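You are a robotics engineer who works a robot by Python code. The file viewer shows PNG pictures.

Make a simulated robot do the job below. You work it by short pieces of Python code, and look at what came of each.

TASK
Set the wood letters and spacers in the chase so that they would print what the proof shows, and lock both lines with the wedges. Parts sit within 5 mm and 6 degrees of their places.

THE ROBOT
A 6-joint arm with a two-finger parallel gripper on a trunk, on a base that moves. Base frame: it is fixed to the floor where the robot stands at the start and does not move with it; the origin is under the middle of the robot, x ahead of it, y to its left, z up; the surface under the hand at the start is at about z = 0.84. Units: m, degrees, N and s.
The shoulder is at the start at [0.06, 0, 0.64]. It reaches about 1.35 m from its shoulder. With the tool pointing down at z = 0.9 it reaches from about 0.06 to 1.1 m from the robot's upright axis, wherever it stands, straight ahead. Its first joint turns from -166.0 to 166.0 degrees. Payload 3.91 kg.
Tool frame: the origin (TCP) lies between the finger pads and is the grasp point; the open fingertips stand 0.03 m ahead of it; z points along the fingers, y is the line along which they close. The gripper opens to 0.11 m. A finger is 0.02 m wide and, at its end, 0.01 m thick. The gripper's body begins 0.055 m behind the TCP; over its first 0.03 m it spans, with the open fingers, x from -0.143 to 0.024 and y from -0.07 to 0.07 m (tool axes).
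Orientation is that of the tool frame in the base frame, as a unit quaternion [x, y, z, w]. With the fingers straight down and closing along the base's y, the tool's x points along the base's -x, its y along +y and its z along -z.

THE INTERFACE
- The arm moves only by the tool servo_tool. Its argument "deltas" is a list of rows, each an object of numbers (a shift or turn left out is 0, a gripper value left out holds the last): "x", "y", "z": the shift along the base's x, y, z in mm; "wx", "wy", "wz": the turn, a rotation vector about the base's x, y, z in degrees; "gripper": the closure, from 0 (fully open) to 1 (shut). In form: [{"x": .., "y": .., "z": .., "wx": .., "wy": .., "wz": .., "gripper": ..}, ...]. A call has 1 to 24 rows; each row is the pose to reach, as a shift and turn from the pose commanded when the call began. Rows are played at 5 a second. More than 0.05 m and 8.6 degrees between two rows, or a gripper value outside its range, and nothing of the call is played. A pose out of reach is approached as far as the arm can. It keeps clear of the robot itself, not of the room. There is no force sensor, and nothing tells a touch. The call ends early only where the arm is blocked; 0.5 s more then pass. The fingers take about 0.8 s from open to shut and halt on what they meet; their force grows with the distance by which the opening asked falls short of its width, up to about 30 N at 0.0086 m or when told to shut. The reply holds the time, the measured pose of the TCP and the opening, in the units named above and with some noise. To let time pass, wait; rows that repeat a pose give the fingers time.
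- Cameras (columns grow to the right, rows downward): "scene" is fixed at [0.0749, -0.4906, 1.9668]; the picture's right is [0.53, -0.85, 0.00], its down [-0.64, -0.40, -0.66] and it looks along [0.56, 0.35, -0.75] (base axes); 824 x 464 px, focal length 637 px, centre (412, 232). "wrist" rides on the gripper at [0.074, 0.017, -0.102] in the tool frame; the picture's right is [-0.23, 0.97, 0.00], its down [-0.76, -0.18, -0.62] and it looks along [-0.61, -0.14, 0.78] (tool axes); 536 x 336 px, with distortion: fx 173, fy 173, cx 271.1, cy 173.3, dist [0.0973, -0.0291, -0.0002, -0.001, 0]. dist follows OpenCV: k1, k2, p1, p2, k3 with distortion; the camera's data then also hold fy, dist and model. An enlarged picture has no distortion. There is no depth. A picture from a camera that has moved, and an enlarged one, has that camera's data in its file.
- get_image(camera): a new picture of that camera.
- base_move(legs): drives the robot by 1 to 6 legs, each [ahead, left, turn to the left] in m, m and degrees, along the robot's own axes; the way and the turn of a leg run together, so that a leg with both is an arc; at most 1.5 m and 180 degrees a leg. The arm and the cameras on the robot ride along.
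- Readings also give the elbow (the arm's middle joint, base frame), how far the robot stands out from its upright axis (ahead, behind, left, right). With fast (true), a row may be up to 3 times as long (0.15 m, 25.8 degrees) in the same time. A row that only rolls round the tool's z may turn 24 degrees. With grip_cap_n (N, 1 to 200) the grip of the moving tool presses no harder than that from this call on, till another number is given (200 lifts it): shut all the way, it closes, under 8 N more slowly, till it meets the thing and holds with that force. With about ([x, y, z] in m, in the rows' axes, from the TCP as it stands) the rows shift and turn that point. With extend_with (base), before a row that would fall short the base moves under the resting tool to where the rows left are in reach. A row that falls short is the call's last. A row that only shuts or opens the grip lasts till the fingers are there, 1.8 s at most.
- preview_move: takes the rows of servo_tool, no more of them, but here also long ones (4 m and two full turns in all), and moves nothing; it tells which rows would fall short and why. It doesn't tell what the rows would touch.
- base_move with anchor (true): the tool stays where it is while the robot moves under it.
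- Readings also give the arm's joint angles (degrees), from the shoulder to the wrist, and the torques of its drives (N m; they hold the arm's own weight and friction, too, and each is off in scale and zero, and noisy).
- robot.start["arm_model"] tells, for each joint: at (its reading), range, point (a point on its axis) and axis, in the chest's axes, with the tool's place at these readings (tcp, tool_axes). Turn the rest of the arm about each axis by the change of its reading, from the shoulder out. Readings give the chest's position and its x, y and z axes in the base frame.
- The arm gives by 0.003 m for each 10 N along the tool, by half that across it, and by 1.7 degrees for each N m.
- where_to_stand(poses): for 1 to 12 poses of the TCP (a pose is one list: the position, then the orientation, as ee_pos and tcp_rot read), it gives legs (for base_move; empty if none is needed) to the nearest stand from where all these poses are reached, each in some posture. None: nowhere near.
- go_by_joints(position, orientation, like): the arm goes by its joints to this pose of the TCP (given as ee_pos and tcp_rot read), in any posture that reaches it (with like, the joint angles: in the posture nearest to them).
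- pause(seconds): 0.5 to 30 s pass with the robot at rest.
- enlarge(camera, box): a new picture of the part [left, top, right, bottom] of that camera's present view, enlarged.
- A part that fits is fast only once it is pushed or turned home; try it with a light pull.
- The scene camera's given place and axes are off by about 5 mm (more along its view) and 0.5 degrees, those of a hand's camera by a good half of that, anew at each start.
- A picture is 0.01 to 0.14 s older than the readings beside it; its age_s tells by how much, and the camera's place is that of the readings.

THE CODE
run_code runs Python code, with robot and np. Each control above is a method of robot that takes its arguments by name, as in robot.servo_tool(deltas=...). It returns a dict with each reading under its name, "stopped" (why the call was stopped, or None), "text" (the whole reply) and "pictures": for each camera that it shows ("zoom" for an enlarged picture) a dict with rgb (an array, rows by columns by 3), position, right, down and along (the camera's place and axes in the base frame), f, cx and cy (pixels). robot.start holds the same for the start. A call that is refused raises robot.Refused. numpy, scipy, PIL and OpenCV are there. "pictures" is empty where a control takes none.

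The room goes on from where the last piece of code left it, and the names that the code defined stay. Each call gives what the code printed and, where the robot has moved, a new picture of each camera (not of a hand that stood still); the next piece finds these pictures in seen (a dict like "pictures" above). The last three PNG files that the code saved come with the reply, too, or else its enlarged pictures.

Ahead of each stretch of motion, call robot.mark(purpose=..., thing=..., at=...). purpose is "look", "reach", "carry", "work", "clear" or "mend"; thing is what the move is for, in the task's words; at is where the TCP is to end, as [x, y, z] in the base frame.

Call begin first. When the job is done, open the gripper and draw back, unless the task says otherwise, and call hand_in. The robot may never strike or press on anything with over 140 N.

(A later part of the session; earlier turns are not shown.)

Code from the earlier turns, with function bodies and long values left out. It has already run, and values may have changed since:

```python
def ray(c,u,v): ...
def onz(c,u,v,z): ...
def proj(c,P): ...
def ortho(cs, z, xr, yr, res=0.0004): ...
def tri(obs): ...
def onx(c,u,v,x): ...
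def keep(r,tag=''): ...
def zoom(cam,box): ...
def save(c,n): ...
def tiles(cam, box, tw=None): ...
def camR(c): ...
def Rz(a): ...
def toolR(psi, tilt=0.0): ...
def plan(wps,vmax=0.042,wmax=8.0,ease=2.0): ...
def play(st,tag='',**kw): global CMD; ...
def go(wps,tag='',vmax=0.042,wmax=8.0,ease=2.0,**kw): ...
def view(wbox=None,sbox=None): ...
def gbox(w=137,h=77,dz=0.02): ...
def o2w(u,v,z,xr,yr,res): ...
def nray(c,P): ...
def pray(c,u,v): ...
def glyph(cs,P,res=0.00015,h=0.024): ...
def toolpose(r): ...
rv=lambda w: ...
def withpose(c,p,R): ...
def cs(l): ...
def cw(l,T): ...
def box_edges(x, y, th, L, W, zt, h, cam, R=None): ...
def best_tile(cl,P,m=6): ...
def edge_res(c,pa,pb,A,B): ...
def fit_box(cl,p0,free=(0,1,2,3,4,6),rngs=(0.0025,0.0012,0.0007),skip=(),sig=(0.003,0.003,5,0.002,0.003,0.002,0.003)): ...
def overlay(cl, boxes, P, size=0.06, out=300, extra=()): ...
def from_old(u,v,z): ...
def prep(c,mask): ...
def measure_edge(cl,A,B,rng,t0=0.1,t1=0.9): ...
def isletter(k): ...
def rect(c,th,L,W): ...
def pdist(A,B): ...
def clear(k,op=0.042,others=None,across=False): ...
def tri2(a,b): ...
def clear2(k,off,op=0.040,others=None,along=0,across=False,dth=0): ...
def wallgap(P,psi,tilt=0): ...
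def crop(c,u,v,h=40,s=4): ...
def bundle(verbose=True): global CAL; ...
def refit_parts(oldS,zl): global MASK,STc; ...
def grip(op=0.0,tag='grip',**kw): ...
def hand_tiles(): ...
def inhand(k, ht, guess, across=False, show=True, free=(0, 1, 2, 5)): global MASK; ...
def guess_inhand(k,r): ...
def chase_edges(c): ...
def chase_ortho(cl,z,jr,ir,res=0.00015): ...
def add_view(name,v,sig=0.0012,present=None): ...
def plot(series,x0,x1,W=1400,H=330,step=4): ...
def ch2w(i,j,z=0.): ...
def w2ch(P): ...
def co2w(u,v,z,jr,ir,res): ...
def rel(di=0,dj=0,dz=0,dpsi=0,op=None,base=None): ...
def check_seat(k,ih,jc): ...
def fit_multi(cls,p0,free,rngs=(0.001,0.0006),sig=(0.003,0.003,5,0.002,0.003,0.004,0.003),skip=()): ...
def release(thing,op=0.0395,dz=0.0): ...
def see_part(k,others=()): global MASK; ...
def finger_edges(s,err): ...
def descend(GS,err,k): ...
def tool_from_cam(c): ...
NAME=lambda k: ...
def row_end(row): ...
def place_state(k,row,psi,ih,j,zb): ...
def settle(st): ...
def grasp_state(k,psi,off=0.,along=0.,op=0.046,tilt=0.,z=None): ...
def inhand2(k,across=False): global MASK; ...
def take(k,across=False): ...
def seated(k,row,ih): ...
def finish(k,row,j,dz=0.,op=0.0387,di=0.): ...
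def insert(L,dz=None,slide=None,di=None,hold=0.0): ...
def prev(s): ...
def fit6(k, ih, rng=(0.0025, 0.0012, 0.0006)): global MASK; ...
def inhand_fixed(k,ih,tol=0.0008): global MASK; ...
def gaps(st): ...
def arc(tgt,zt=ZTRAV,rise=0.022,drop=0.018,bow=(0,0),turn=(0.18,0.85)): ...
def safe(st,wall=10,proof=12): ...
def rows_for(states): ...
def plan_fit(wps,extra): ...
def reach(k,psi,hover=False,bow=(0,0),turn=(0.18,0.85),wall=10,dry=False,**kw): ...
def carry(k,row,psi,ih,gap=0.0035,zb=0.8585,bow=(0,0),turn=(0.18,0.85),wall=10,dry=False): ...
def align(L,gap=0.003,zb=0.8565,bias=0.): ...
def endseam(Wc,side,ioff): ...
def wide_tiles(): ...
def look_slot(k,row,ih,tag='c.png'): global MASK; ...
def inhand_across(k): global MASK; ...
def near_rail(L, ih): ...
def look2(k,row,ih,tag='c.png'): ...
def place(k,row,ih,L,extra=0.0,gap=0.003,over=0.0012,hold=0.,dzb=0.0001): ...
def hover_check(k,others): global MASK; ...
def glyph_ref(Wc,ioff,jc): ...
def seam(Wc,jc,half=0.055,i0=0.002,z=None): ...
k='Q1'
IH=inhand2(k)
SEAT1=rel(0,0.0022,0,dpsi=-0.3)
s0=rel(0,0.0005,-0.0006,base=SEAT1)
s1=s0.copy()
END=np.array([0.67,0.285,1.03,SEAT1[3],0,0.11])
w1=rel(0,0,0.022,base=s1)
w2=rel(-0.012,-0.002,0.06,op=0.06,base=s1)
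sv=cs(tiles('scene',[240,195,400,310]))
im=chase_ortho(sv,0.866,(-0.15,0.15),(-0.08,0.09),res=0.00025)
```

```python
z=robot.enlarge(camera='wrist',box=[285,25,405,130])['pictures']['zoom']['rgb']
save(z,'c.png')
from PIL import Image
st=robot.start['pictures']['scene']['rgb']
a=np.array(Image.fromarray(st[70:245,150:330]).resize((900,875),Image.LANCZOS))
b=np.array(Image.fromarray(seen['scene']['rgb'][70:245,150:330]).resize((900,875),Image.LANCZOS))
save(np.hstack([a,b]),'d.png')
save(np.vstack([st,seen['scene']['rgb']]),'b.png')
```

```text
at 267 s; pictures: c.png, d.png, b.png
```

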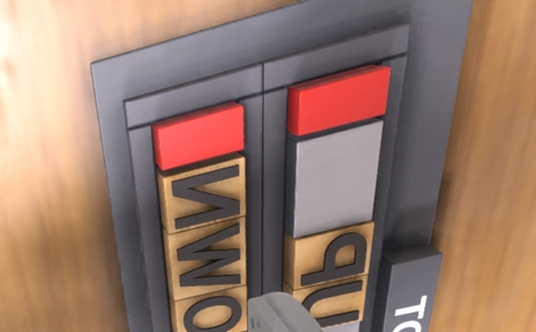

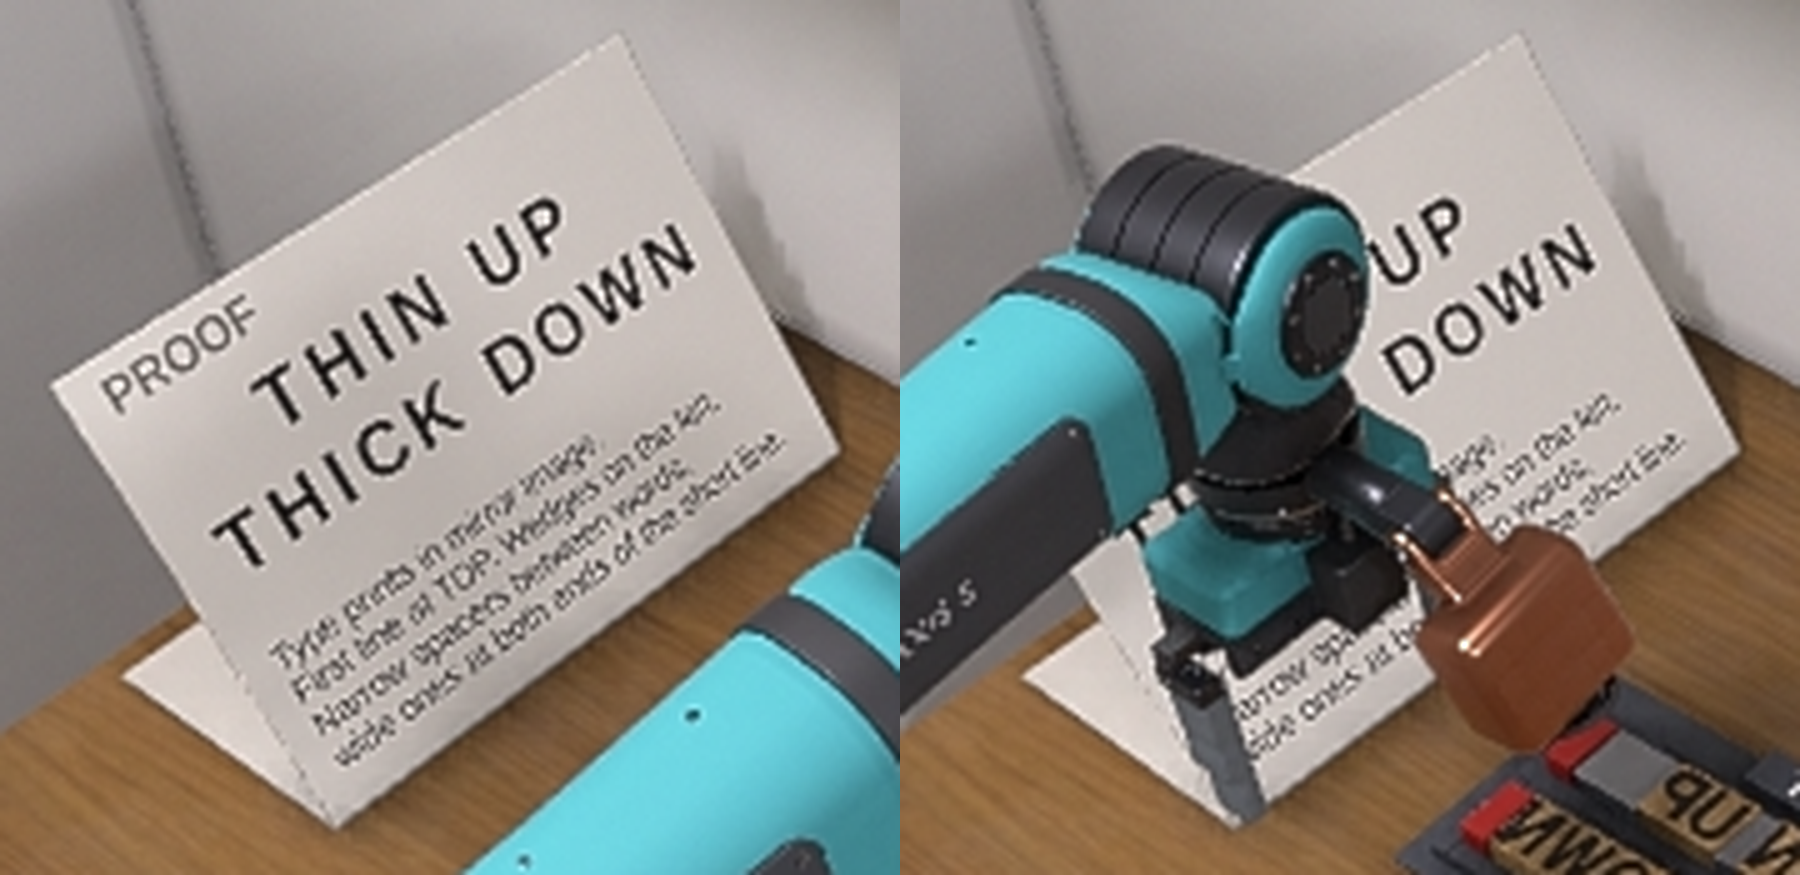

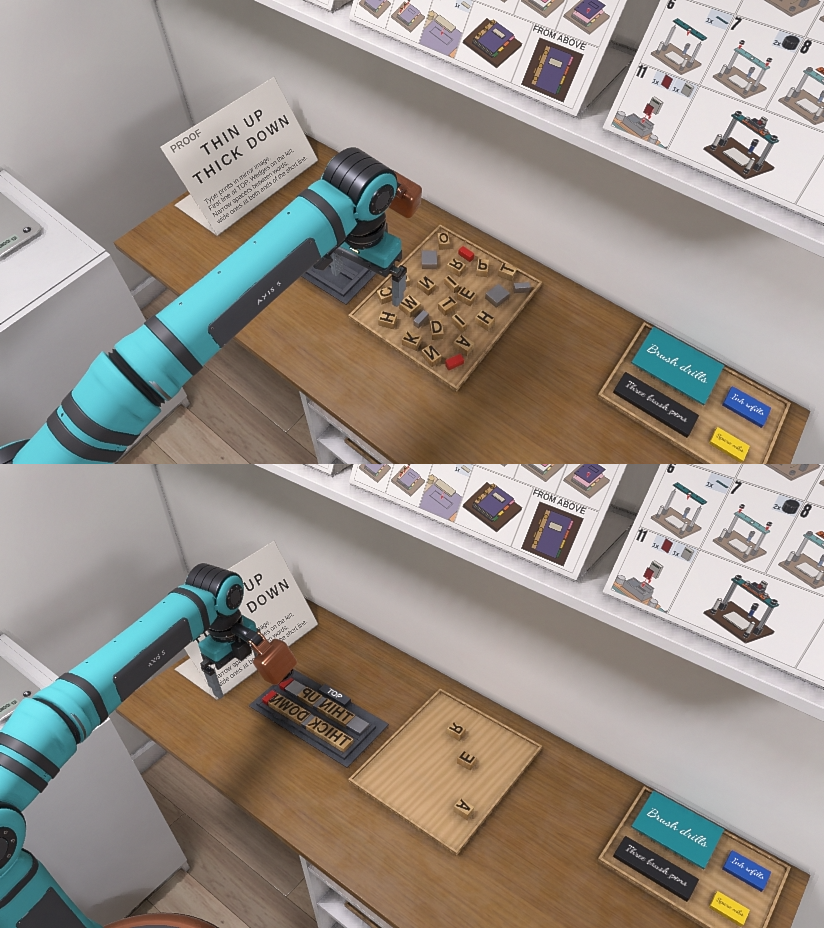

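Request:
hand_in()

```text
Handed in.
```

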